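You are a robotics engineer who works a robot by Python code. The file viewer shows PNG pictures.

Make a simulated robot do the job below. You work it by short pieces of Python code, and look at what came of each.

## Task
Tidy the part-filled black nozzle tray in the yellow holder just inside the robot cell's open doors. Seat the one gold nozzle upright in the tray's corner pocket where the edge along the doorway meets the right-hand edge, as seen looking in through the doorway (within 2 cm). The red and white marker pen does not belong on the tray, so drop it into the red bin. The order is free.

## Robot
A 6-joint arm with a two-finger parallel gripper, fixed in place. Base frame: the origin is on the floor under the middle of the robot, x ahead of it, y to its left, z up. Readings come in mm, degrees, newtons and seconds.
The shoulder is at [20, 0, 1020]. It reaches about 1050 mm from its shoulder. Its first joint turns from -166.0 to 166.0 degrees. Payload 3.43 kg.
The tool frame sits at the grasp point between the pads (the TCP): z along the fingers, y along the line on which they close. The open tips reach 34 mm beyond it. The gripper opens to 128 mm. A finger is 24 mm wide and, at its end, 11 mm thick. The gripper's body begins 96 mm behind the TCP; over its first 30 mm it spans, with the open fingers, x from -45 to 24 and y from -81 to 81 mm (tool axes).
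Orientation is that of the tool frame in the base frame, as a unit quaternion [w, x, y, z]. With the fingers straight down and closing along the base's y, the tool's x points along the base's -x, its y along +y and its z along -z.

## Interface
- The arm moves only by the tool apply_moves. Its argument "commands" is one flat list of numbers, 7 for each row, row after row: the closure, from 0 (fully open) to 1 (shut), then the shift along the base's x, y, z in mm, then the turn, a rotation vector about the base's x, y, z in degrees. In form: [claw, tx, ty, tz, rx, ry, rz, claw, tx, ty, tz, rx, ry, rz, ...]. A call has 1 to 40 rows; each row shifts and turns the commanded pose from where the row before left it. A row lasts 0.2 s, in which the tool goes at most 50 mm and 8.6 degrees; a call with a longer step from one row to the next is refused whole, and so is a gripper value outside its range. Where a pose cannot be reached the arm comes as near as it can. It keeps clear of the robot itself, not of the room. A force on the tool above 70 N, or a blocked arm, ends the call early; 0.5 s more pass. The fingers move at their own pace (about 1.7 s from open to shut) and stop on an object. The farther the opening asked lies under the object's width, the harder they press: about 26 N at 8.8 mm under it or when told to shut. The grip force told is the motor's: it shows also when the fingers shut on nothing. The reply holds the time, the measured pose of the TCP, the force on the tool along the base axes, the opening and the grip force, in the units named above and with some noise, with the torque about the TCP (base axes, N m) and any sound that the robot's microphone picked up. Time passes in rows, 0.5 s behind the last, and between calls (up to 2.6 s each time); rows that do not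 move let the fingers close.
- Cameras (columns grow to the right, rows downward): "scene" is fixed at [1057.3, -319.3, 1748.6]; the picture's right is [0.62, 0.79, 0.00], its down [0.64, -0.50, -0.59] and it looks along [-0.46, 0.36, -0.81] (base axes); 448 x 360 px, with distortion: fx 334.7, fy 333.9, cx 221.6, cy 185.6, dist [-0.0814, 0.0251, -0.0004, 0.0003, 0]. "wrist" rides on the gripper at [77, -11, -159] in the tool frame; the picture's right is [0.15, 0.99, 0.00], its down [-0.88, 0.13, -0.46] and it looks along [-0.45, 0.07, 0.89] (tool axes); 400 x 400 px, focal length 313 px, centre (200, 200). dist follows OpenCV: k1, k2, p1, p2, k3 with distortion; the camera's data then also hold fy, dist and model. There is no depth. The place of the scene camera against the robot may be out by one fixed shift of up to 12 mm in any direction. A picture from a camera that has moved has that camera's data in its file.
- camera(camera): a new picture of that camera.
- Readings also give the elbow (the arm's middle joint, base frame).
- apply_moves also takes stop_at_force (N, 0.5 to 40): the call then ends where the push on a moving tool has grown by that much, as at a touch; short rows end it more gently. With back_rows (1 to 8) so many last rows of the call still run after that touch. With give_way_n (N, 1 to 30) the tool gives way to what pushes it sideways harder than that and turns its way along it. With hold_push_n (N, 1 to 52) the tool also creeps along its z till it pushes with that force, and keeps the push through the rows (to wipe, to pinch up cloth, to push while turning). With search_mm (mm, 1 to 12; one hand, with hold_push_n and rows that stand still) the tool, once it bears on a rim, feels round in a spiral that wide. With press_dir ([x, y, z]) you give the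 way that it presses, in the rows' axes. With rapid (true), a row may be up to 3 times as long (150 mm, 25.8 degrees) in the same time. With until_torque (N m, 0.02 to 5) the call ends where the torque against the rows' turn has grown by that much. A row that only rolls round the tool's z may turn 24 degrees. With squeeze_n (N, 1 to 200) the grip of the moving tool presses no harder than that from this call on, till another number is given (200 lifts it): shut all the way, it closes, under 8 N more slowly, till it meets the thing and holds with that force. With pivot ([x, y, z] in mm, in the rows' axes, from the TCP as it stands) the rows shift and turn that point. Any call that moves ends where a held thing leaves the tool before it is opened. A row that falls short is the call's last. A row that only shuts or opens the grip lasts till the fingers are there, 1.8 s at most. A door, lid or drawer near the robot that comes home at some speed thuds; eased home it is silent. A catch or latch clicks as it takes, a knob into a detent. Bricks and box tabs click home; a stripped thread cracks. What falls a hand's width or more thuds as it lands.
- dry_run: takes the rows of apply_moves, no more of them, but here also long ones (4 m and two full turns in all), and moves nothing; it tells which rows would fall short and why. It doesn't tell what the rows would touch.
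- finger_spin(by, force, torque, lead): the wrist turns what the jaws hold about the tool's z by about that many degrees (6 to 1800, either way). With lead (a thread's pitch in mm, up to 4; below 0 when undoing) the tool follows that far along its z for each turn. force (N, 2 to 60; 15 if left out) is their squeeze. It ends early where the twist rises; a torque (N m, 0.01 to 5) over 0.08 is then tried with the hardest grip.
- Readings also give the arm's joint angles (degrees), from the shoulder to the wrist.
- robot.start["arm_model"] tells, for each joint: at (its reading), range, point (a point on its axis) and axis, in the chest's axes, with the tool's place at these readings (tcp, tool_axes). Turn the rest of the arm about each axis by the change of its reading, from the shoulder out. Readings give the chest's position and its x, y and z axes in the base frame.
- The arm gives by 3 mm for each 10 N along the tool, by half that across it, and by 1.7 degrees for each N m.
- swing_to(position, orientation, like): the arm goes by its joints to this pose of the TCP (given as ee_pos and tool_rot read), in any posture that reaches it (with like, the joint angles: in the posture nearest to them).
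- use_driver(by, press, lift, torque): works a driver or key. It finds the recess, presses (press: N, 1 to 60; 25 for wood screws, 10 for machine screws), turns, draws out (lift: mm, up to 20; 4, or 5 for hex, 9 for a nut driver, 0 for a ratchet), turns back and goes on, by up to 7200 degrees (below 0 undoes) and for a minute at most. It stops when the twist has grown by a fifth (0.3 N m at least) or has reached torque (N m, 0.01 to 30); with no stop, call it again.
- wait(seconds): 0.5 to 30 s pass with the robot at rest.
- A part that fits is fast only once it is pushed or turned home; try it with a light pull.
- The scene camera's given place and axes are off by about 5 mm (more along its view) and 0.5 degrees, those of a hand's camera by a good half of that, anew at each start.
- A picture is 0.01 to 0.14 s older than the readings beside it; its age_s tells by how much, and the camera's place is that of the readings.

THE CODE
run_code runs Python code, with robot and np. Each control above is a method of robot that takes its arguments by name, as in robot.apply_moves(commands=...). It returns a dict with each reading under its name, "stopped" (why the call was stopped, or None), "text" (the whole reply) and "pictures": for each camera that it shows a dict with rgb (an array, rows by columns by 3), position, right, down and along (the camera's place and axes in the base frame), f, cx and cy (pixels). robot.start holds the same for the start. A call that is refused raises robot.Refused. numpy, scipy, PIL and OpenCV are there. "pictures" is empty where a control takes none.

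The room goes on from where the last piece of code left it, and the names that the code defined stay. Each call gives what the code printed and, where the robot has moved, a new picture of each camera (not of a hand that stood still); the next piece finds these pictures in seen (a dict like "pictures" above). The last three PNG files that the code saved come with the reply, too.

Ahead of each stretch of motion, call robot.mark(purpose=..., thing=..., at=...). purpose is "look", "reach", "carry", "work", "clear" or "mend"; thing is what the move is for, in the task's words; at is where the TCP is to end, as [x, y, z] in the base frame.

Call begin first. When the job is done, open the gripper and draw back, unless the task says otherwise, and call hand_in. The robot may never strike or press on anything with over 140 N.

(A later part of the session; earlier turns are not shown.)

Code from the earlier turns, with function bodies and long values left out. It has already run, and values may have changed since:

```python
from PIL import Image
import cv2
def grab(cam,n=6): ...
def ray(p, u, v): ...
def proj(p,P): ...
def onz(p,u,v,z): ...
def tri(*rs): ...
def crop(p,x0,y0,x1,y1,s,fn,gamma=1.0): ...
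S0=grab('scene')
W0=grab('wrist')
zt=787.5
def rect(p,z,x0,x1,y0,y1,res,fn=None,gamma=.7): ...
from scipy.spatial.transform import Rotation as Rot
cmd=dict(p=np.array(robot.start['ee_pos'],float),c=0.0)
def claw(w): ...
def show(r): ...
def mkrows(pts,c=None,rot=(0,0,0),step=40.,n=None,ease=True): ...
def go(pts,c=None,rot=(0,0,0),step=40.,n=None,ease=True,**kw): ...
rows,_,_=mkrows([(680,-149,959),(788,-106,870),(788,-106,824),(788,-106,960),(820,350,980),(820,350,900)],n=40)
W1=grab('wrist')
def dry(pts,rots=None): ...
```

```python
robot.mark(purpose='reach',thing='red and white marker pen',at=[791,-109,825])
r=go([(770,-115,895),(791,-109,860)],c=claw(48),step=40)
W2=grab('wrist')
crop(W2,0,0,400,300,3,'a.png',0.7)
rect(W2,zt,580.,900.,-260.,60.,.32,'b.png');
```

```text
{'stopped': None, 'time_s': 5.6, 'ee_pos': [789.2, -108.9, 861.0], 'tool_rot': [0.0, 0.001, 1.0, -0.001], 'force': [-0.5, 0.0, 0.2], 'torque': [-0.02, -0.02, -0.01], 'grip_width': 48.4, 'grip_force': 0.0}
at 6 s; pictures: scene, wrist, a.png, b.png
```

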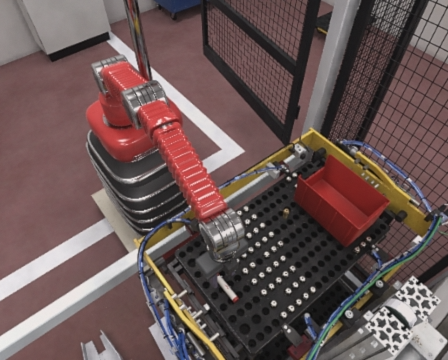

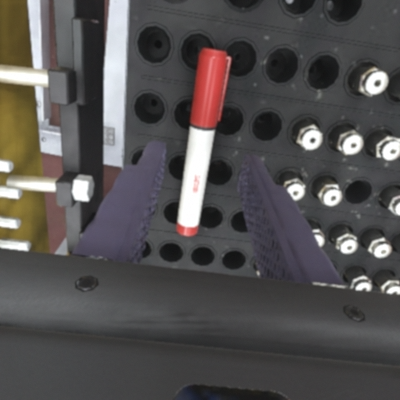

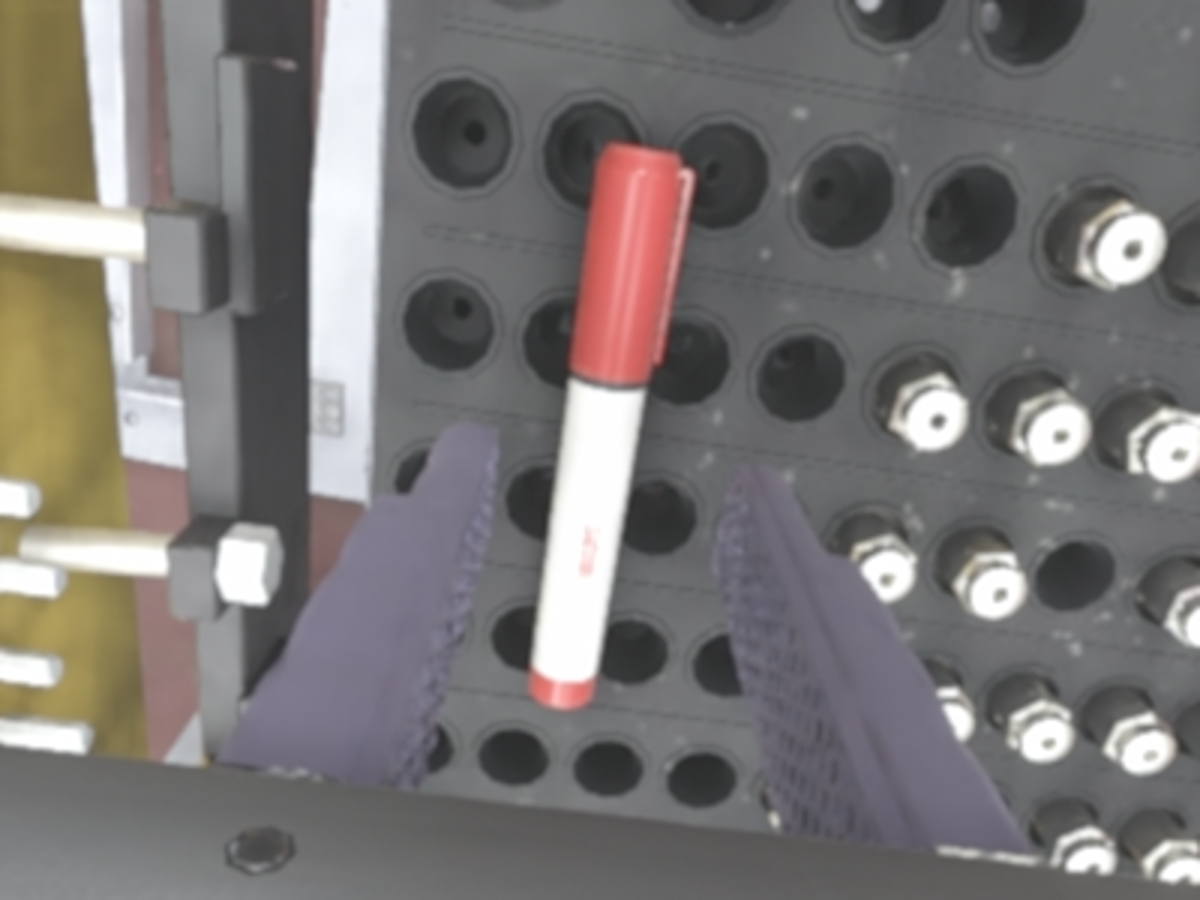

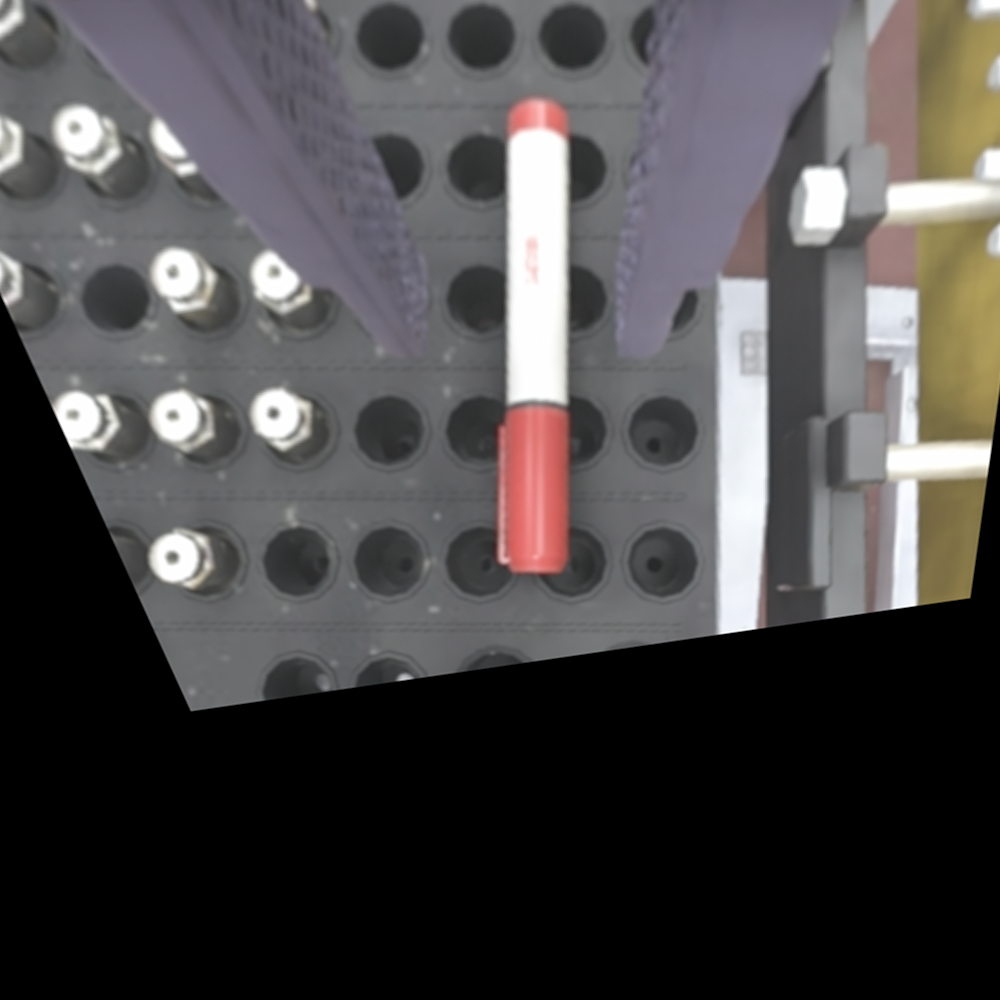

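```python
from scipy.optimize import least_squares
from scipy.ndimage import map_coordinates
def gray(p): return np.asarray(p['rgb'],float).mean(2)
def fit_hole(p,x,y,z=787.5,r0=10.3,srch=5):
    g=gray(p);th=np.linspace(0,2*np.pi,48,endpoint=False)
    def samp(cx,cy,r):
        P=np.stack([cx+r*np.cos(th),cy+r*np.sin(th),np.full_like(th,z)],-1)
        uv=proj(p,P)-.5
        if (uv<1).any() or (uv[:,0]>g.shape[1]-2).any() or (uv[:,1]>g.shape[0]-2).any(): return None
        return map_coordinates(g,[uv[:,1],uv[:,0]],order=1)
    dist=np.linalg.norm(np.array([x,y,z])-p['position']);dr=max(1.0,dist/p['f']*1.0)
    def score(cx,cy):
        a=samp(cx,cy,r0-dr);b=samp(cx,cy,r0+dr)
        if a is None or b is None: return -1e3,None
        d=np.log(b+5)-np.log(a+5)
        return np.mean(np.clip(d,-1,1.2)),d
    best=max(((score(x+i,y+j)[0],x+i,y+j) for i in np.arange(-srch,srch+.1,1) for j in np.arange(-srch,srch+.1,1)))
    if best[0]<0.1: return None
    cx,cy=best[1:]
    rs=np.linspace(r0-2.2*dr,r0+2.2*dr,31)
    prof=[samp(cx,cy,r) for r in rs]
    if any(q is None for q in prof): return None
    prof=np.array(prof);out=prof[-3:].mean(0);inn=prof[:3].mean(0)
    med=np.median(out)
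    ok=(np.abs(out-med)<0.22*med)&(inn<0.8*out)
    if ok.sum()<38: return None
    e=rs[-1]-np.clip((prof-inn)/(out-inn+1e-6),0,1).mean(0)*(rs[-1]-rs[0])
    A=np.stack([np.ones_like(th),np.cos(th),np.sin(th)],1)
    s,*_=np.linalg.lstsq(A[ok],e[ok],rcond=None)
    return cx+s[1],cy+s[2],s[0],np.std(A[ok]@s-e[ok])
def holes(p,ox,oy,rows=(0,2,3,4,5,6,8),cols=range(21)):
    o=[]
    for i in rows:
        for j in cols:
            x=ox+41.4*i;y=oy+28.85*j
            if (np.array([x,y,zt])-p['position'])@p['along']<50: continue
            uv=proj(p,[x,y,zt])
            if uv[0]<3 or uv[1]<3 or uv[0]>p['rgb'].shape[1]-3 or uv[1]>p['rgb'].shape[0]-3: continue
            h=fit_hole(p,x,y)
            if h and h[3]<0.7: o.append((i,j,proj(p,[h[0],h[1],zt]),h))
    return o
H={'S0':holes(S0,641,-147),'W0':holes(W0,641,-149,rows=(0,2,3),cols=range(5)),'W1':holes(W1,639,-149),'W2':holes(W2,637,-152)}
for k in H:
    print(k,len(H[k]))
    if k!='S0':
        for i,j,uv,h in H[k]: print('  ',i,j,np.round(h,2).tolist())
for W in (W0,W1,W2): print(W['position'],W['right'].tolist(),W['along'].tolist())
print(r['text'])
```

```text
S0 54
W0 10
   0 0 [641.46, -149.08, 10.06, 0.13]
   0 1 [641.71, -120.34, 9.88, 0.21]
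   0 4 [641.71, -34.81, 9.99, 0.19]
   2 0 [723.48, -149.19, 9.89, 0.23]
   2 1 [723.85, -120.88, 9.69, 0.44]
   2 2 [723.09, -91.56, 9.57, 0.41]
   2 3 [723.78, -63.39, 9.81, 0.26]
   2 4 [723.25, -35.21, 9.77, 0.23]
   3 0 [764.17, -149.49, 9.88, 0.21]
   3 3 [764.2, -63.52, 9.74, 0.17]
W1 12
   0 0 [639.08, -148.95, 10.65, 0.18]
   0 1 [639.19, -120.06, 10.57, 0.22]
   0 2 [639.16, -90.57, 10.45, 0.21]
   0 3 [639.25, -61.83, 10.55, 0.17]
   0 4 [639.28, -32.78, 10.46, 0.22]
   2 0 [722.57, -149.18, 10.43, 0.16]
   3 0 [764.15, -149.29, 10.4, 0.12]
   3 3 [764.31, -62.58, 10.36, 0.24]
   4 0 [805.62, -149.68, 10.37, 0.13]
   4 3 [805.78, -62.52, 10.41, 0.11]
   5 0 [847.21, -149.72, 10.3, 0.09]
   5 3 [847.3, -62.62, 10.34, 0.11]
W2 9
   2 0 [720.24, -151.77, 10.97, 0.11]
   2 3 [720.46, -64.17, 10.77, 0.17]
   2 4 [720.58, -34.77, 10.63, 0.21]
   3 0 [762.29, -152.04, 10.83, 0.13]
   3 3 [762.58, -64.24, 10.69, 0.15]
   4 6 [804.72, 23.07, 10.64, 0.18]
   6 1 [888.51, -123.17, 10.51, 0.13]
   6 2 [888.51, -94.05, 10.47, 0.11]
   6 3 [888.49, -64.67, 10.55, 0.1]
[ 293.2 -283.3 1371.7] [-0.1458, 0.9894, -0.0008] [0.4501, 0.0656, -0.8906]
[ 601.  -159.6 1120.7] [-0.14369999999999997, 0.9896000000000001, 0.0004] [0.45069999999999993, 0.06579999999999998, -0.8902]
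[ 712.2 -121.3 1020.6] [-0.1441, 0.9894999999999999, -0.0039000000000000003] [0.45259999999999995, 0.062400000000000004, -0.8895]
time_s: 5.6
ee_pos: [789.2, -108.9, 861.0]
tool_rot: [0.0, 0.001, 1.0, -0.001]
force: [-0.5, 0.0, 0.2]
torque: [-0.02, -0.02, -0.01]
grip_width: 48.4
grip_force: 0.0
joint angles: [8.0, 63.9, 0.0, 38.4, -0.1, 77.7, -8.0]
elbow: [392.5, -52.0, 1158.0]
joints allow a turn about the tool's z of: [180.0, -160.0]
chest position: [1.5, -0.4, 1018.6]
chest axes: [[1.0, -0.0003, -0.0006], [0.0003, 1.0, 0.0], [0.0006, 0.0, 1.0]]
at 6 s; pictures: none, as the robot has not moved
```

```python
robot.mark(purpose='reach',thing='red and white marker pen',at=[791,-111,826])
r=go([(791,-111.5,826)],c=claw(42),n=3,stop_at_force=8)
r=robot.apply_moves(commands=[1,0,0,0,0,0,0]);cmd['c']=1.;show(r)
W3=grab('wrist')
crop(W3,0,0,400,300,3,'a.png',0.7)
print(dry([(783,-105,870),(755,20,950),(745,150,985),(770,300,988),(780,348,975),(800,348,868)],[(0,0,0),(0,-7,0),(0,-7,0),(0,-7,0),(0,-1,0),(0,0,0)]))
```

```text
{'stopped': None, 'time_s': 7.6, 'ee_pos': [790.1, -110.8, 825.5], 'tool_rot': [-0.001, 0.001, 1.0, -0.001], 'force': [-0.9, 0.2, -0.7], 'torque': [0.01, 0.01, 0.0], 'grip_width': 41.2, 'grip_force': 0.1}
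{'stopped': None, 'time_s': 8.8, 'ee_pos': [790.3, -110.6, 827.2], 'tool_rot': [-0.001, 0.001, 1.0, -0.001], 'force': [-0.1, -1.0, -0.1], 'torque': [0.01, -0.01, 0.04], 'grip_width': 15.7, 'grip_force': 26.1}
every row is in reach
at 9 s; pictures: scene, wrist, a.png
```

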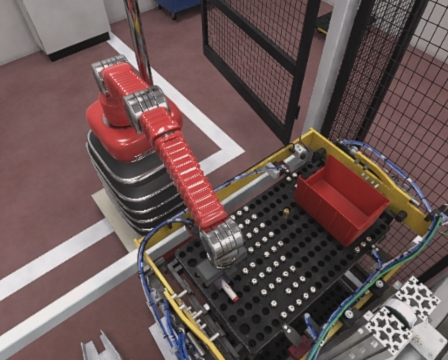

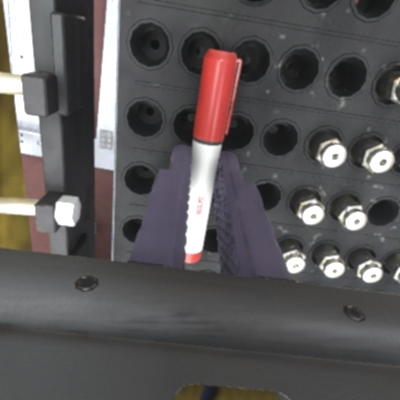

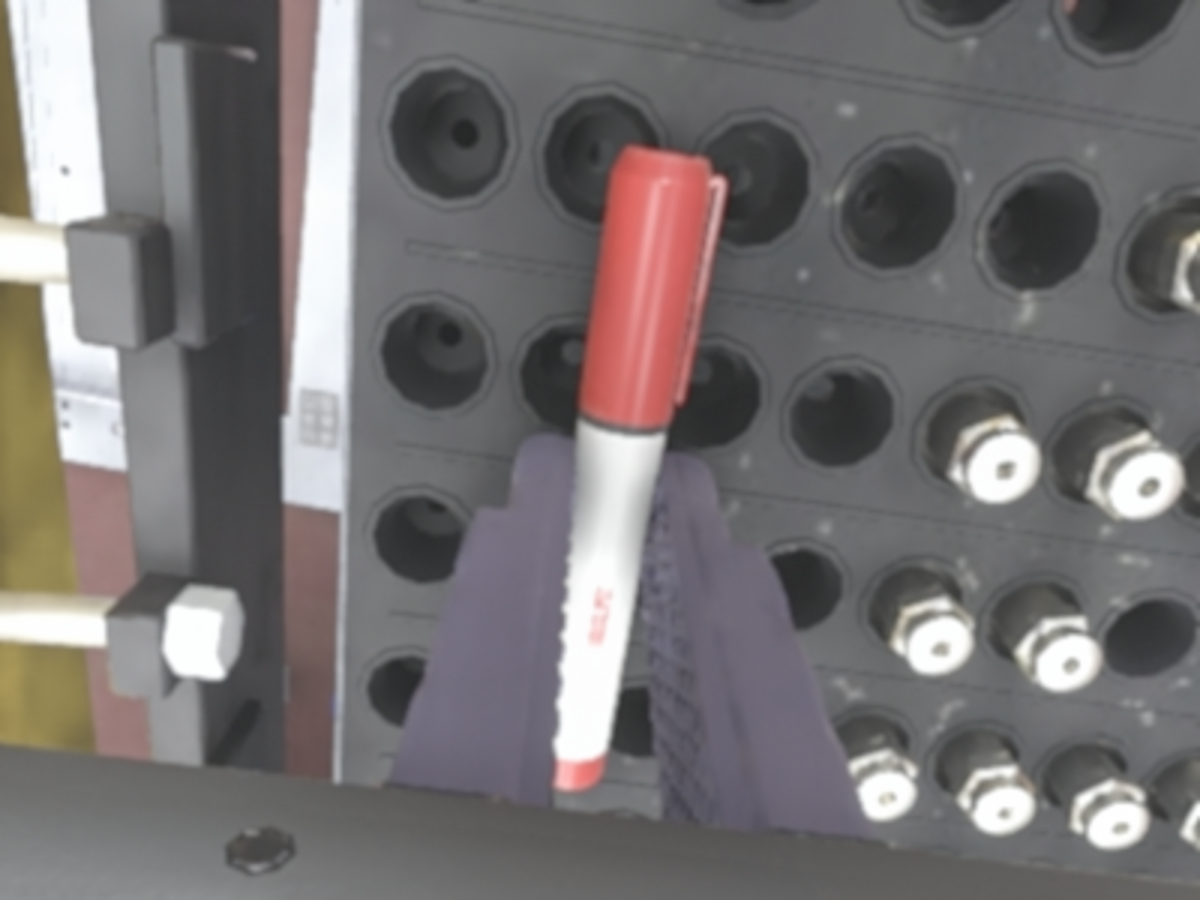

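```python
from scipy.interpolate import PchipInterpolator
def pathrows(pts,tilts,c=None,step=38.,cs=None):
    # tilts: cumulative rotation vectors (about one axis) at each waypoint
    P=np.array([cmd['p']]+[np.array(q,float) for q in pts]);T=np.array([(0,0,0)]+list(tilts),float)
    L=np.r_[0,np.cumsum(np.linalg.norm(np.diff(P,axis=0),axis=1))]
    n=int(np.ceil(L[-1]/step*1.25));t=np.linspace(0,1,n+1);s=(0.5*t+0.5*(3*t**2-2*t**3))*L[-1]
    Q=PchipInterpolator(L,P)(s);R=PchipInterpolator(L,T)(s)
    c0=cmd['c'];c1=c0 if c is None else c
    rows=[]
    for i in range(n): rows+=[c0+(c1-c0)*t[i+1]]+list(Q[i+1]-Q[i])+list(R[i+1]-R[i])
    return [float(x) for x in rows],P[-1],c1
def path(pts,tilts,c=None,step=38.,**kw):
    rows,p,c1=pathrows(pts,tilts,c,step)
    d=robot.dry_run(commands=rows)['text'];print(d)
    if 'every row' not in d: return None
    r=robot.apply_moves(commands=rows,**kw)
    cmd['p']=p if not r['stopped'] else np.array(r['ee_pos'],float);cmd['c']=c1
    show(r);return r
robot.mark(purpose='carry',thing='red and white marker pen',at=[800,348,868])
r=path([(786,-108,865),(758,10,950),(745,150,992),(760,290,1000),(778,348,985)],[(0,0,0),(0,-7,0),(0,-14,0),(0,-21,0),(0,-22,0)])
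W4=grab('wrist');S4=grab('scene')
crop(W4,0,0,400,300,3,'a.png',0.7)
crop(S4,220,90,420,270,6,'b.png',0.7)
```

```text
every row is in reach
{'stopped': None, 'time_s': 12.9, 'ee_pos': [776.5, 349.8, 985.5], 'tool_rot': [0.188, -0.002, 0.982, 0.002], 'force': [0.4, 0.8, 0.3], 'torque': [0.0, 0.01, -0.01], 'grip_width': 15.7, 'grip_force': 26.3}
at 13 s; pictures: scene, wrist, a.png, b.png
```

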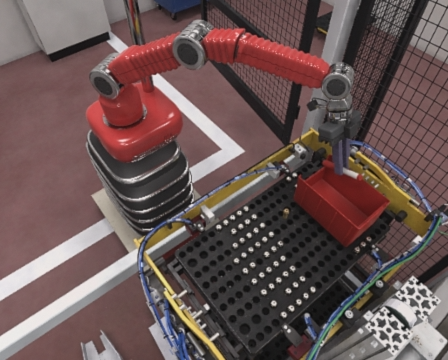

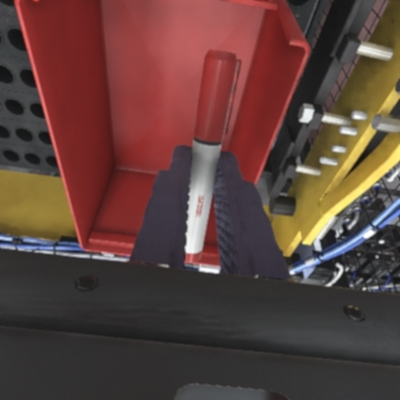

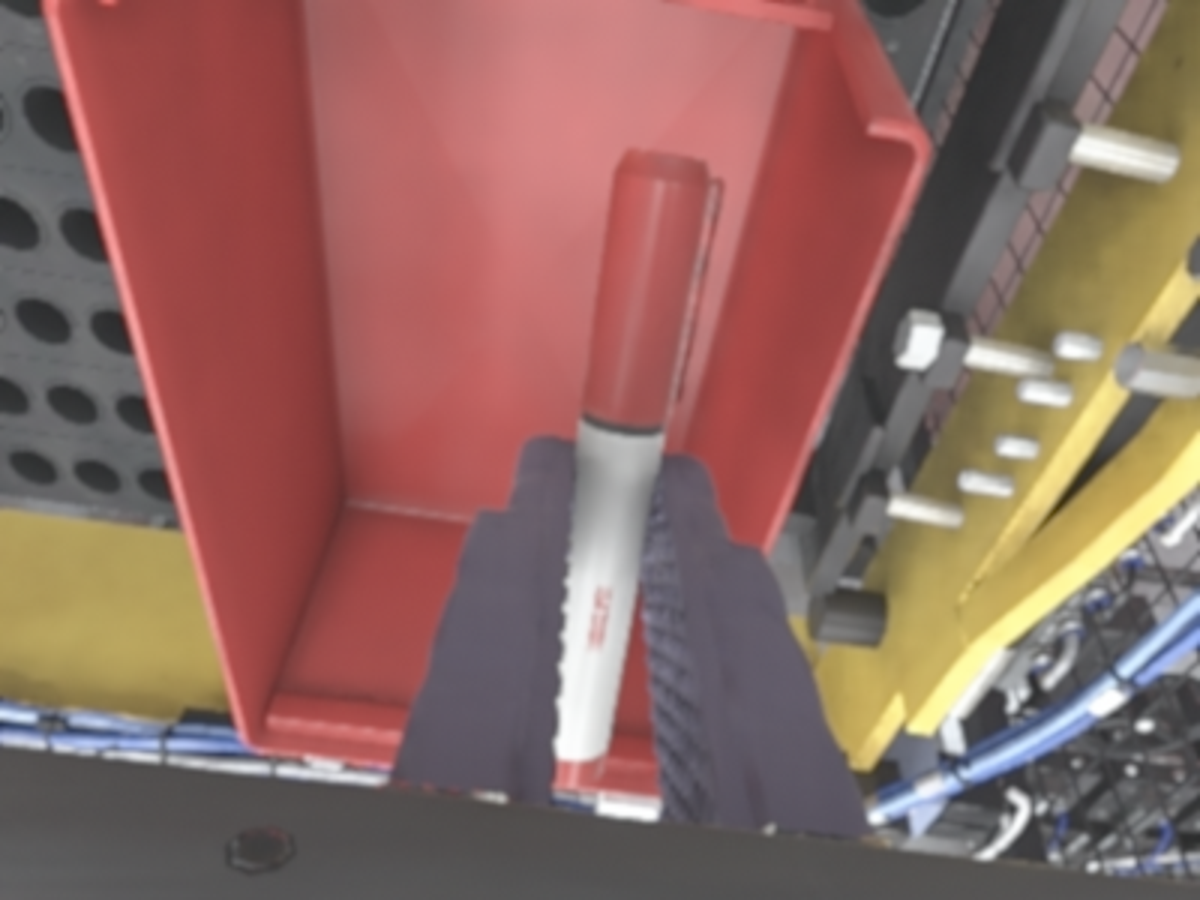

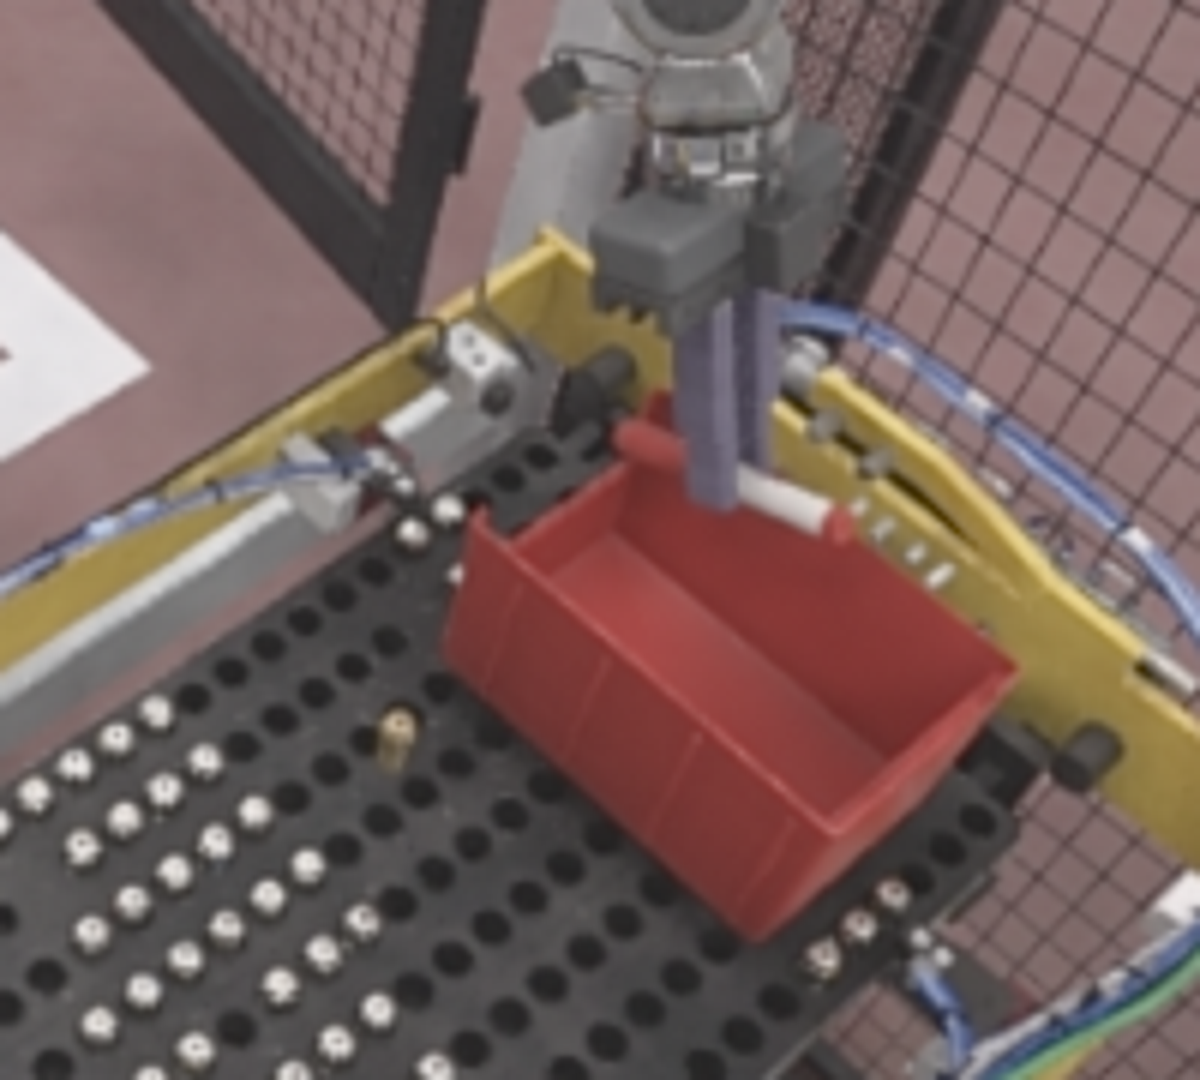

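```python
print(tri(ray(S0,1077/3,686/3),ray(W4,250/3,745/3)))
print(tri(ray(S0,990/3,465/3),ray(W4,925/3,135/3)))
print('floor corner',onz(W4,347/3,503/3,793), onz(W4,795/3,35/3,793),onz(W4,303/3,5/3,793))
print('front lip',tri(ray(S0,975/3,503/3),ray(W4,830/3,20/3)))
```

```text
(array([943.6, 249.9, 935.9]), [4.817963906048421, 4.8179639060483455])
(array([711.4, 396.9, 934. ]), [3.8112349150792313, 3.811234915079246])
floor corner [957.1 246.7 793. ] [738.4 391.6 793. ] [753.5 245.9 793. ]
front lip (array([713.6, 387.3, 878.7]), [5.67518470030992, 5.675184700309837])
at 13 s; pictures: none, as the robot has not moved
```

```python
print({k:np.round(W4[k],4).tolist() for k in ['position','right','down','along']})
q=r['tool_rot'];R=Rot.from_quat([q[1],q[2],q[3],q[0]]).as_matrix()
print(np.array(r['ee_pos'])+R@np.array([77,-11,-159]), np.round(R@np.array([.1458,.9894,0]),4).tolist(),np.round(R@np.array([-.4501,.0656,.8906]),4).tolist())
print(r['text'])
a=rect(W4,zt,600.,1050.,100.,550.,.6);b=rect(S0,zt,600.,1050.,100.,550.,.6)
Image.fromarray(np.hstack([a,b])).save('a.png')
tip=np.array(r['ee_pos'])+R@np.array([0,-14,34])
print((proj(S4,tip)-[220,90])*6)
```

```text
{'position': [647.3, 336.8, 1105.5], 'right': [-0.1407, 0.9887, -0.0527], 'down': [0.6498, 0.1324, 0.7485], 'along': [0.747, 0.0711, -0.661]}
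[ 646.3  337.8 1104.8] [-0.1401, 0.9889, -0.0507] [0.7469, 0.0712, -0.6612]
time_s: 12.9
ee_pos: [776.5, 349.8, 985.5]
tool_rot: [0.188, -0.002, 0.982, 0.002]
force: [0.4, 0.8, 0.3]
torque: [0.0, 0.01, -0.01]
grip_width: 15.7
grip_force: 26.3
joint angles: [-27.8, 54.1, 0.0, 41.7, -10.9, 65.1, 30.5]
elbow: [326.1, 161.3, 1219.7]
joints allow a turn about the tool's z of: [140.0, -200.0]
chest position: [1.4, -0.4, 1018.6]
chest axes: [[1.0, -0.0001, -0.0005], [0.0001, 1.0, -0.0001], [0.0005, 0.0001, 1.0]]
[700.4 513.6]
at 13 s; pictures: a.png
```

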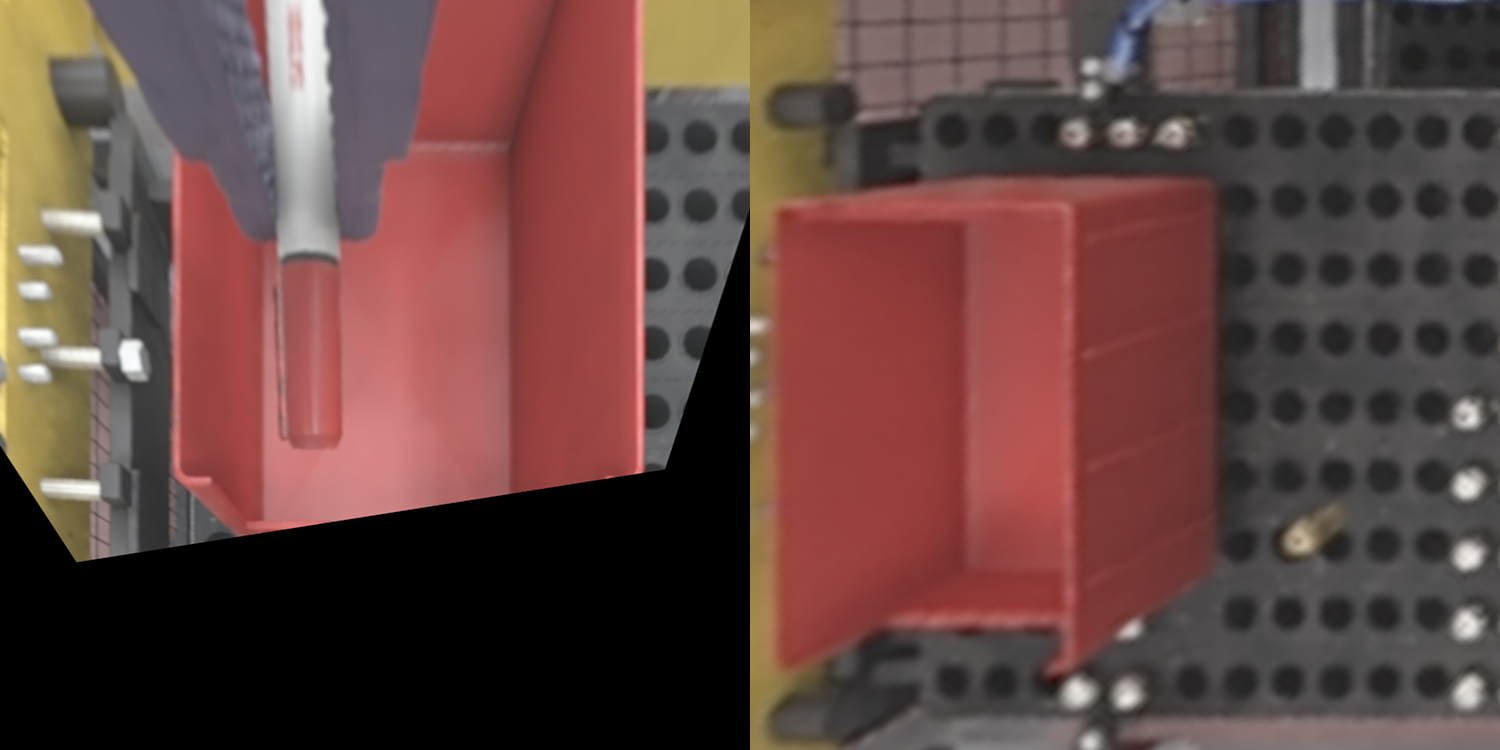

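```python
robot.mark(purpose='carry',thing='red and white marker pen',at=[806,326,893])
r=go([(806,326,893)],step=32)
if not r['stopped']:
    robot.mark(purpose='clear',thing='red and white marker pen',at=[806,326,893])
    r=robot.apply_moves(commands=[claw(48),0,0,0,0,0,0]);cmd['c']=claw(48);show(r);print(r['text'])
```

```text
{'stopped': None, 'time_s': 14.1, 'ee_pos': [805.7, 326.6, 893.3], 'tool_rot': [0.188, -0.001, 0.982, 0.001], 'force': [0.0, 0.1, -0.9], 'torque': [-0.02, -0.01, -0.02], 'grip_width': 15.7, 'grip_force': 25.1}
{'stopped': None, 'time_s': 15.1, 'ee_pos': [805.7, 326.7, 893.3], 'tool_rot': [0.188, -0.001, 0.982, 0.001], 'force': [0.7, 1.0, 0.6], 'torque': [-0.03, -0.02, 0.04], 'grip_width': 47.8, 'grip_force': 0.1}
time_s: 15.1
ee_pos: [805.7, 326.7, 893.3]
tool_rot: [0.188, -0.001, 0.982, 0.001]
force: [0.7, 1.0, 0.6]
mean force: [0.06, -0.09, 0.09]
torque: [-0.03, -0.02, 0.04]
grip_width: 47.8
grip_force: 0.1
joint angles: [-25.3, 60.1, 0.0, 43.5, -10.7, 56.9, 29.4]
elbow: [349.2, 159.3, 1183.8]
joints allow a turn about the tool's z of: [140.0, -200.0]
chest position: [1.4, -0.4, 1018.6]
chest axes: [[1.0, 0.0, -0.0005], [0.0, 1.0, -0.0001], [0.0005, 0.0001, 1.0]]
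at 15 s; pictures: scene, wrist
```

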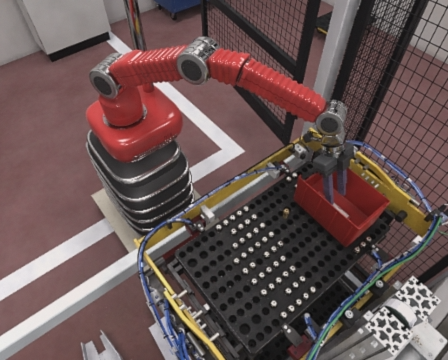

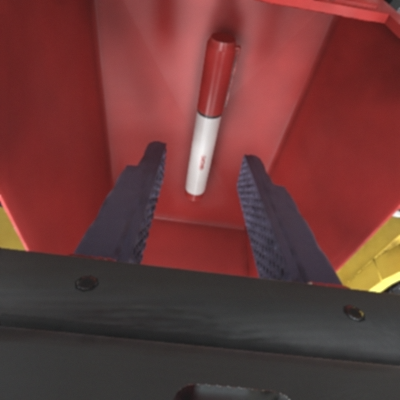

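```python
cmd['tilt']=22.;cmd['yaw']=0.
def Rof(tilt,yaw): return Rot.from_euler('y',-tilt,degrees=True)*Rot.from_euler('z',yaw,degrees=True)
def path2(pts,tilts,yaw,c=None,step=38.,n=None,yaw_span=(0,1),dryonly=False,**kw):
    P=np.array([cmd['p']]+[np.array(q,float) for q in pts]);T=np.array([cmd['tilt']]+list(tilts),float)
    L=np.r_[0,np.cumsum(np.linalg.norm(np.diff(P,axis=0),axis=1))]
    n=n or max(2,int(np.ceil(L[-1]/step*1.25)))
    while True:
        t=np.linspace(0,1,n+1);s=(0.5*t+0.5*(3*t**2-2*t**3))*L[-1]
        Q=PchipInterpolator(L,P)(s);TT=PchipInterpolator(L,T)(s)
        Y=cmd['yaw']+(yaw-cmd['yaw'])*np.clip((t-yaw_span[0])/(yaw_span[1]-yaw_span[0]),0,1)
        RR=[Rof(a,b) for a,b in zip(TT,Y)]
        dR=[np.degrees((RR[i+1]*RR[i].inv()).as_rotvec()) for i in range(n)]
        if max(np.linalg.norm(d) for d in dR)<8.5: break
        n+=1
    c0=cmd['c'];c1=c0 if c is None else c
    rows=[]
    for i in range(n): rows+=[c0+(c1-c0)*t[i+1]]+list(Q[i+1]-Q[i])+list(dR[i])
    rows=[float(x) for x in rows]
    d=robot.dry_run(commands=rows)['text'];print(n,d)
    if dryonly: print(np.c_[Q,TT,Y]);return
    if 'every row' not in d: return None
    r=robot.apply_moves(commands=rows,**kw)
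    cmd['p']=P[-1] if not r['stopped'] else np.array(r['ee_pos'],float);cmd['c']=c1;cmd['tilt']=T[-1];cmd['yaw']=yaw
    show(r);return r
robot.mark(purpose='reach',thing='gold nozzle',at=[740,196,850])
r=path2([(778,318,985),(758,265,1005),(742,203,985),(740,196,900)],[20,12,3,0],-90,c=claw(44))
W5=grab('wrist');S5=grab('scene')
crop(W5,0,0,400,300,3,'a.png',0.7)
crop(W5,150,80,270,180,10,'b.png',0.7)
```

```text
13 every row is in reach
{'stopped': None, 'time_s': 18.2, 'ee_pos': [738.5, 197.9, 900.2], 'tool_rot': [-0.001, 0.708, 0.706, -0.001], 'force': [0.2, 0.0, 0.1], 'torque': [-0.02, -0.05, 0.02], 'grip_width': 44.8, 'grip_force': 0.1}
at 18 s; pictures: scene, wrist, a.png, b.png
```

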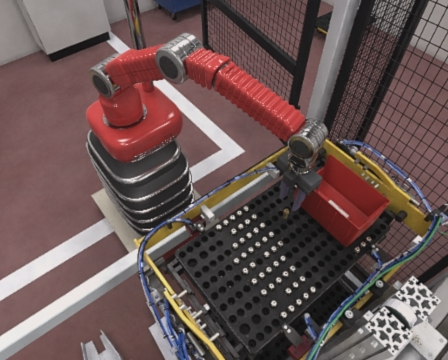

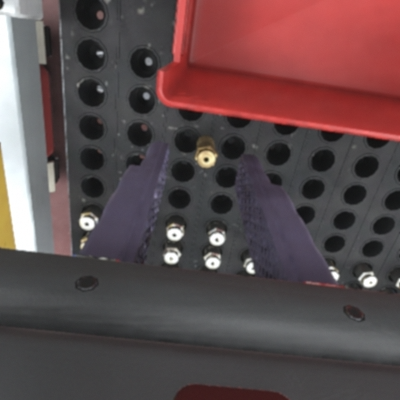

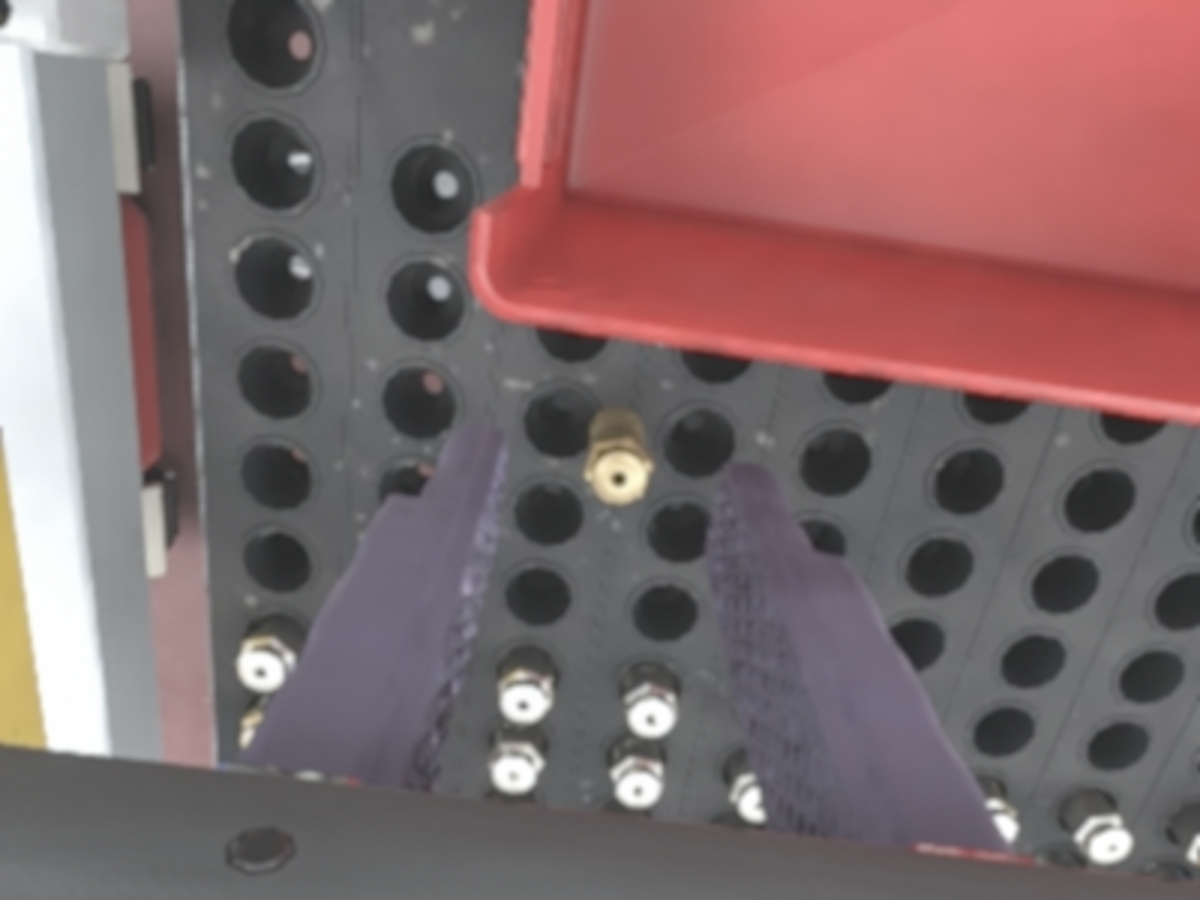

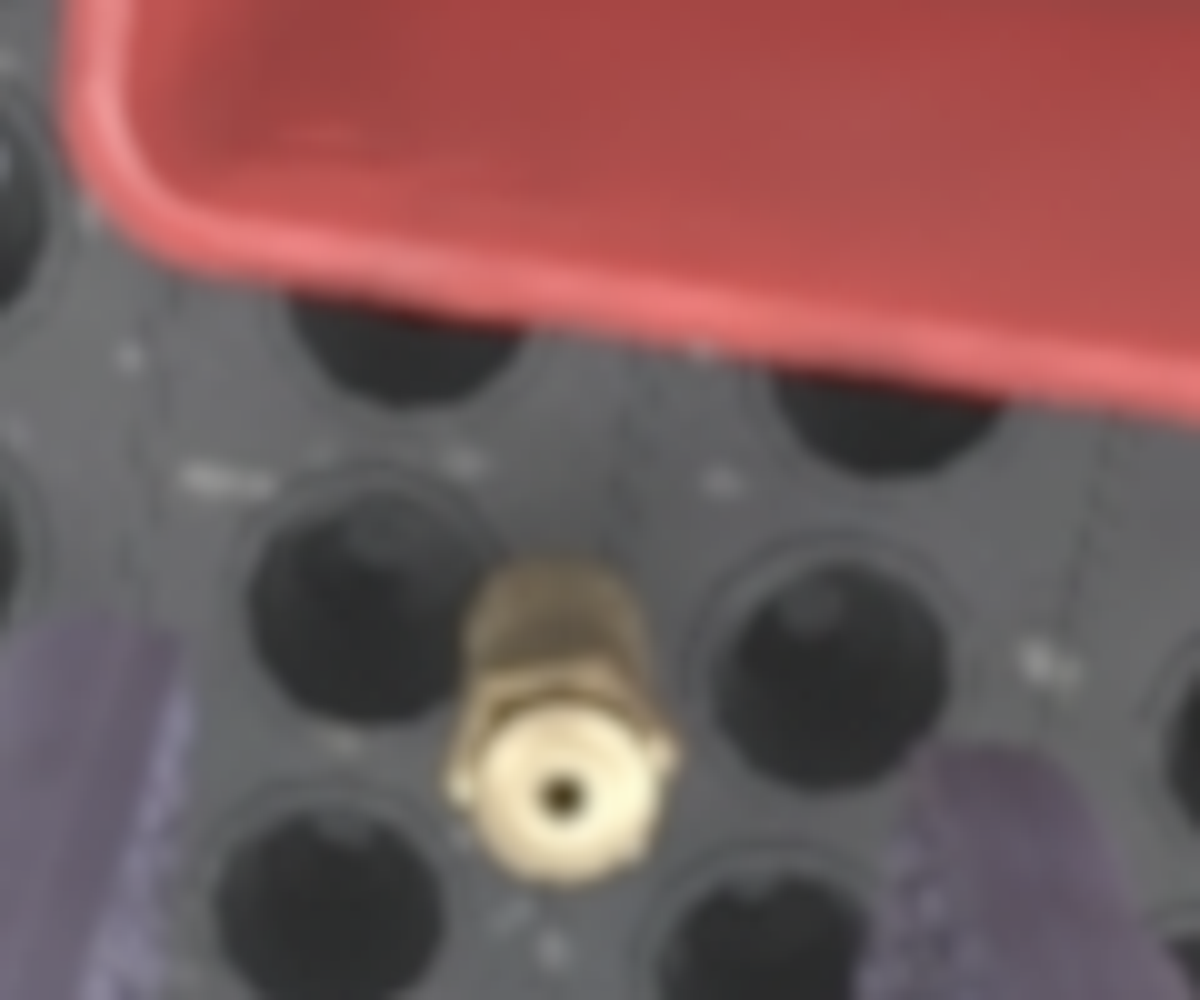

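```python
H['W3']=holes(W3,637,-152);H['W5']=holes(W5,637,-149);H['W4']=holes(W4,638,-151,cols=range(9,12))
for k in ['W3','W4','W5']:
    print(k,[(i,j,np.round(h[:3],1).tolist()) for i,j,uv,h in H[k]])
CAM=dict(S0=S0,W0=W0,W1=W1,W2=W2,W3=W3,W4=W4,W5=W5)
def adj(p,dt,dr):
    M=np.stack([p['right'],p['down'],p['along']],1)
    q=dict(p);q['position']=p['position']+M@dt
    M2=M@Rot.from_rotvec(np.radians(dr)).as_matrix()
    q['right'],q['down'],q['along']=M2.T
    return q
def BA():
    ks=[k for k in CAM if k!='S0']
    def cams(x):
        c={'S0':adj(S0,x[6:9],x[9:12])}
        for n,k in enumerate(ks):
            e=x[18+6*n:24+6*n];c[k]=adj(CAM[k],x[12:15]+e[:3],x[15:18]+e[3:])
        return c
    def G(x,i,j):
        a=np.radians(x[3]);u=i*x[4];v=j*x[5]
        return np.array([x[0]+u*np.cos(a)-v*np.sin(a),x[1]+u*np.sin(a)+v*np.cos(a),x[2]])
    def res(x):
        c=cams(x);o=[]
        for k in CAM:
            for i,j,uv,h in H[k]: o+=list((proj(c[k],G(x,i,j))-uv)/0.2)
        o+=list(x[6:9]/7)+list(x[9:12]/.5)+list(x[12:15]/2.5)+list(x[15:18]/.3)
        for n in range(len(ks)):
            e=x[18+6*n:24+6*n];o+=list(e[:3]/.8)+list(e[3:]/.12)
        return np.array(o)
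    x0=np.zeros(18+6*len(ks));x0[:6]=[639,-149,788,0,41.4,28.85]
    s=least_squares(res,x0,loss='soft_l1')
    sd=np.sqrt(np.diag(np.linalg.inv(s.jac.T@s.jac)))
    print('tray',np.round(s.x[:6],2).tolist(),np.round(sd[:6],2).tolist());print('scene',np.round(s.x[6:12],2).tolist(),'mount',np.round(s.x[12:18],2).tolist(),np.round(sd[12:18],2).tolist(),'rms',np.sqrt(np.mean(s.fun**2)))
    print(np.round(s.x[18:].reshape(-1,6),2).tolist())
    return s.x,cams(s.x),(lambda i,j:G(s.x,i,j))
X,C,G=BA()
top,e=tri(ray(C['S0'],265+432/20,190+408/20),ray(C['W5'],150+56.3,80+79.7));print('top',top,e)
print('hex',onz(C['W5'],150+44.6,80+78.5,top[2]-8),onz(C['W5'],150+68.2,80+75.2,top[2]-8))
print('base edge',onz(C['W5'],150+56.0,80+55.8,X[2]),onz(C['W5'],150+46.3,80+64,X[2]),onz(C['W5'],150+65.0,80+65,X[2]))
rect(C['W5'],top[2]-8,top[0]-25,top[0]+25,top[1]-25,top[1]+25,.05,'a.png',1.0);
```

```text
W3 [(2, 0, [720.9, -149.7, 11.1]), (2, 3, [721.2, -61.4, 10.8]), (2, 4, [721.2, -31.9, 10.7]), (3, 0, [763.4, -150.0, 10.8]), (3, 3, [763.8, -61.6, 10.7]), (4, 0, [805.5, -150.6, 10.5])]
W4 [(6, 10, [885.3, 131.2, 10.4]), (8, 9, [967.4, 102.6, 10.4]), (8, 10, [967.5, 131.3, 10.3])]
W5 [(0, 10, [643.2, 134.2, 10.4]), (0, 12, [642.9, 192.1, 10.2]), (0, 13, [643.0, 220.9, 10.1]), (0, 14, [643.4, 250.7, 10.5])]
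tray [643.75, -150.92, 795.34, -0.02, 40.75, 28.33] [1.16, 1.05, 3.16, 0.15, 0.1, 0.07]
scene [3.35, 4.72, 3.1, 0.12, -0.35, 0.08] mount [-2.37, 3.24, 1.75, -0.26, 0.07, -0.13] [1.11, 1.95, 2.51, 0.11, 0.11, 0.15] rms 0.61807844140225
[[0.02, -0.17, -0.26, 0.0, 0.01, 0.04], [-0.16, -0.19, 0.47, -0.02, -0.01, -0.01], [0.98, 0.59, 0.09, 0.03, 0.14, 0.04], [-0.28, -0.29, -0.08, 0.03, -0.02, -0.05], [-0.24, 0.4, -0.08, -0.06, -0.04, -0.04], [-0.17, -0.01, 0.07, -0.01, -0.02, -0.01]]
top [741.9 189.4 836.1] [0.4966114307656231, 0.4966114307659481]
hex [733.8 186.4 828.1] [751.5 191.7 828.1]
base edge [741.7 196.3 795.3] [734.4 187.9 795.3] [750.6 189.4 795.3]
at 18 s; pictures: a.png
```

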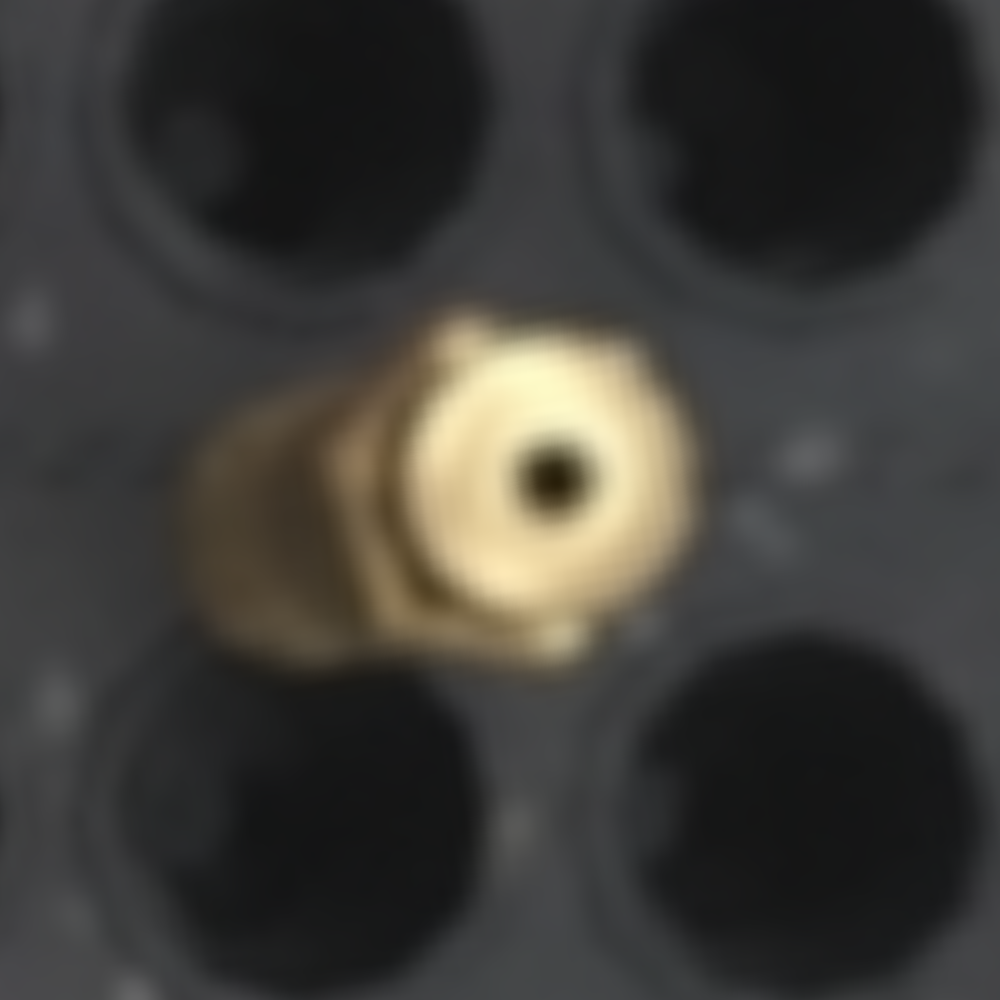

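```python
def holes2(k,rows=(0,2,3,4,5,6,8),cols=range(21),tol=0.7):
    p=C[k];o=[]
    for i in rows:
        for j in cols:
            g=G(i,j)
            if (g-p['position'])@p['along']<50: continue
            uv=proj(p,g)
            if uv[0]<3 or uv[1]<3 or uv[0]>397 or uv[1]>290: continue
            h=fit_hole(p,g[0],g[1],g[2],r0=10.1,srch=3)
            if h and h[3]<tol: o.append((i,j,proj(p,[h[0],h[1],g[2]]),h))
    return o
H['W5']=holes2('W5');print([(i,j) for i,j,_,_ in H['W5']])
def BA(zprior=(789.5,1.2)):
    ks=[k for k in CAM if k!='S0']
    def cams(x):
        c={'S0':adj(S0,x[6:9],x[9:12])}
        for n,k in enumerate(ks):
            e=x[18+6*n:24+6*n];c[k]=adj(CAM[k],x[12:15]+e[:3],x[15:18]+e[3:])
        return c
    def G(x,i,j):
        a=np.radians(x[3]);u=i*x[4];v=j*x[5]
        return np.array([x[0]+u*np.cos(a)-v*np.sin(a),x[1]+u*np.sin(a)+v*np.cos(a),x[2]])
    def res(x):
        c=cams(x);o=[(x[2]-zprior[0])/zprior[1]]
        for k in CAM:
            for i,j,uv,h in H[k]: o+=list((proj(c[k],G(x,i,j))-uv)/0.25)
        o+=list(x[6:9]/7)+list(x[9:12]/.5)+list(x[12:15]/np.array([3,3,4.5]))+list(x[15:18]/.3)
        for n in range(len(ks)):
            e=x[18+6*n:24+6*n];o+=list(e[:3]/.8)+list(e[3:]/.12)
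        return np.array(o)
    x0=np.zeros(18+6*len(ks));x0[:6]=[639,-149,788,0,41.4,28.85]
    s=least_squares(res,x0)
    sd=np.sqrt(np.diag(np.linalg.inv(s.jac.T@s.jac)))
    print('tray',np.round(s.x[:6],2).tolist(),np.round(sd[:6],2).tolist());print('scene',np.round(s.x[6:12],2).tolist(),'mount',np.round(s.x[12:18],2).tolist(),np.round(sd[12:18],2).tolist(),'rms',np.sqrt(np.mean(s.fun**2)))
    print(np.round(s.x[18:].reshape(-1,6),2).tolist())
    return s.x,cams(s.x),(lambda i,j:G(s.x,i,j))
BA((790,30))
X,C,G=BA()
top,e=tri(ray(C['S0'],265+432/20,190+408/20),ray(C['W5'],150+56.3,80+79.7));print('top',top,e)
print('hex',onz(C['W5'],150+44.6,80+78.5,top[2]-8),onz(C['W5'],150+68.2,80+75.2,top[2]-8))
print('base edge',onz(C['W5'],150+56.0,80+55.8,X[2]),onz(C['W5'],150+46.3,80+64,X[2]),onz(C['W5'],150+65.0,80+65,X[2]))
up=np.array([0,0,1.])
for k,uv,ij in [('W3',(1004,469),(3,4)),('W3',(1149,485),(3,5)),('W3',(940,649),(4,4)),('W5',(523,705),(2,9)),('W5',(650,719),(3,9))]:
    print('seated top',tri(ray(C[k],uv[0]/3,uv[1]/3),(G(*ij),up)))
for k,uv,ij in [('W3',(447,331),(3,0)),('W3',(463,132),(2,0)),('W5',(299,160),(0,14)),('W5',(300,44),(0,15))]:
    print('pocket floor',tri(ray(C[k],uv[0]/3,uv[1]/3),(G(*ij),up)))
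print('pen in fingers',onz(C['W3'],618/3,470/3,X[2]+9),'tcp y -110.6')
print('tips W5',onz(C['W5'],505/3,430/3,900.2-33),onz(C['W5'],729/3,463/3,900.2-33))
print('tips W0',onz(C['W0'],301/3,403/3,1212.8-33),onz(C['W0'],918/3,490/3,1212.8-33))
print('tips far W0',onz(C['W0'],302/3,505/3,1212.8-33),onz(C['W0'],888/3,583/3,1212.8-33))
print('rim',onz(C['W5'],700/3,350/3,935),onz(C['W5'],470/3,250/3,935))
```

```text
[(0, 6), (0, 10), (0, 11), (0, 12), (0, 13), (0, 14), (2, 10), (2, 11), (2, 12), (3, 10), (3, 11), (3, 12), (4, 12), (5, 11), (5, 12), (6, 9), (6, 10), (6, 11), (6, 12)]
tray [645.02, -150.33, 791.02, -0.19, 40.82, 28.36] [1.04, 0.99, 3.1, 0.13, 0.1, 0.07]
scene [3.98, 7.44, 4.49, 0.1, -0.28, 0.24] mount [-2.85, 3.91, 5.92, 0.01, 0.22, 0.05] [0.94, 1.77, 2.51, 0.09, 0.09, 0.13] rms 0.9731150107752424
[[-0.16, 0.16, -0.34, -0.11, -0.04, 0.05], [-0.27, -0.16, 0.24, -0.1, -0.07, -0.01], [1.08, 0.16, 0.19, -0.08, 0.03, 0.04], [-0.33, -0.55, 0.4, 0.03, -0.05, -0.06], [-0.33, 0.59, -0.18, -0.12, -0.11, -0.04], [-0.19, 0.09, -0.12, 0.38, 0.28, 0.02]]
tray [644.87, -150.28, 789.7, -0.22, 40.83, 28.37] [0.98, 0.98, 1.12, 0.12, 0.09, 0.06]
scene [3.83, 7.99, 5.2, 0.1, -0.26, 0.26] mount [-2.78, 3.24, 6.93, 0.01, 0.21, 0.07] [0.93, 0.98, 1.21, 0.09, 0.09, 0.12] rms 0.9735082040693401
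[[-0.14, 0.15, -0.36, -0.11, -0.04, 0.05], [-0.27, -0.16, 0.22, -0.1, -0.07, -0.0], [1.06, 0.18, 0.23, -0.08, 0.02, 0.04], [-0.36, -0.53, 0.45, 0.02, -0.05, -0.06], [-0.3, 0.52, -0.21, -0.11, -0.11, -0.04], [-0.18, 0.07, -0.12, 0.38, 0.28, 0.02]]
top [743.9 190.  830.5] [0.08337076994288843, 0.0833707699428497]
hex [735.3 186.9 822.5] [753.  192.1 822.5]
base edge [743.4 197.2 789.7] [736.2 188.8 789.7] [752.4 190.3 789.7]
seated top (array([768.1, -37.4, 807.6]), [0.3229351743853464, 0.32293517438523356])
seated top (array([767.6,  -8.8, 808. ]), [0.3250424514653532, 0.32504245146523136])
seated top (array([808.7, -37.5, 807.9]), [0.15061206512833317, 0.15061206512818678])
seated top (array([727.4, 104.8, 807.9]), [0.12445083188487122, 0.12445083188469352])
seated top (array([767.9, 104.5, 806.7]), [0.4236973818969088, 0.42369738189689715])
pocket floor (array([ 767.1, -151.2,  765.5]), [0.5106177171904084, 0.5106177171903291])
pocket floor (array([ 726.4, -150.6,  770.3]), [0.1782471227728785, 0.1782471227729068])
pocket floor (array([646.4, 247.1, 765.2]), [0.14207806304049797, 0.14207806304049472])
pocket floor (array([646.5, 275.4, 765. ]), [0.06055278664203862, 0.06055278664210269])
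pen in fingers [ 782.4 -110.9  798.7] tcp y -110.6
tips W5 [716.3 209.8 867.2] [763.2 209.4 867.2]
tips W0 [ 359.  -337.2 1179.8] [ 359.1 -207.9 1179.8]
tips far W0 [ 381.3 -337.  1179.8] [ 381.2 -208.  1179.8]
rim [743.2 244.4 935. ] [713.7 252.1 935. ]
at 18 s; pictures: none, as the robot has not moved
```

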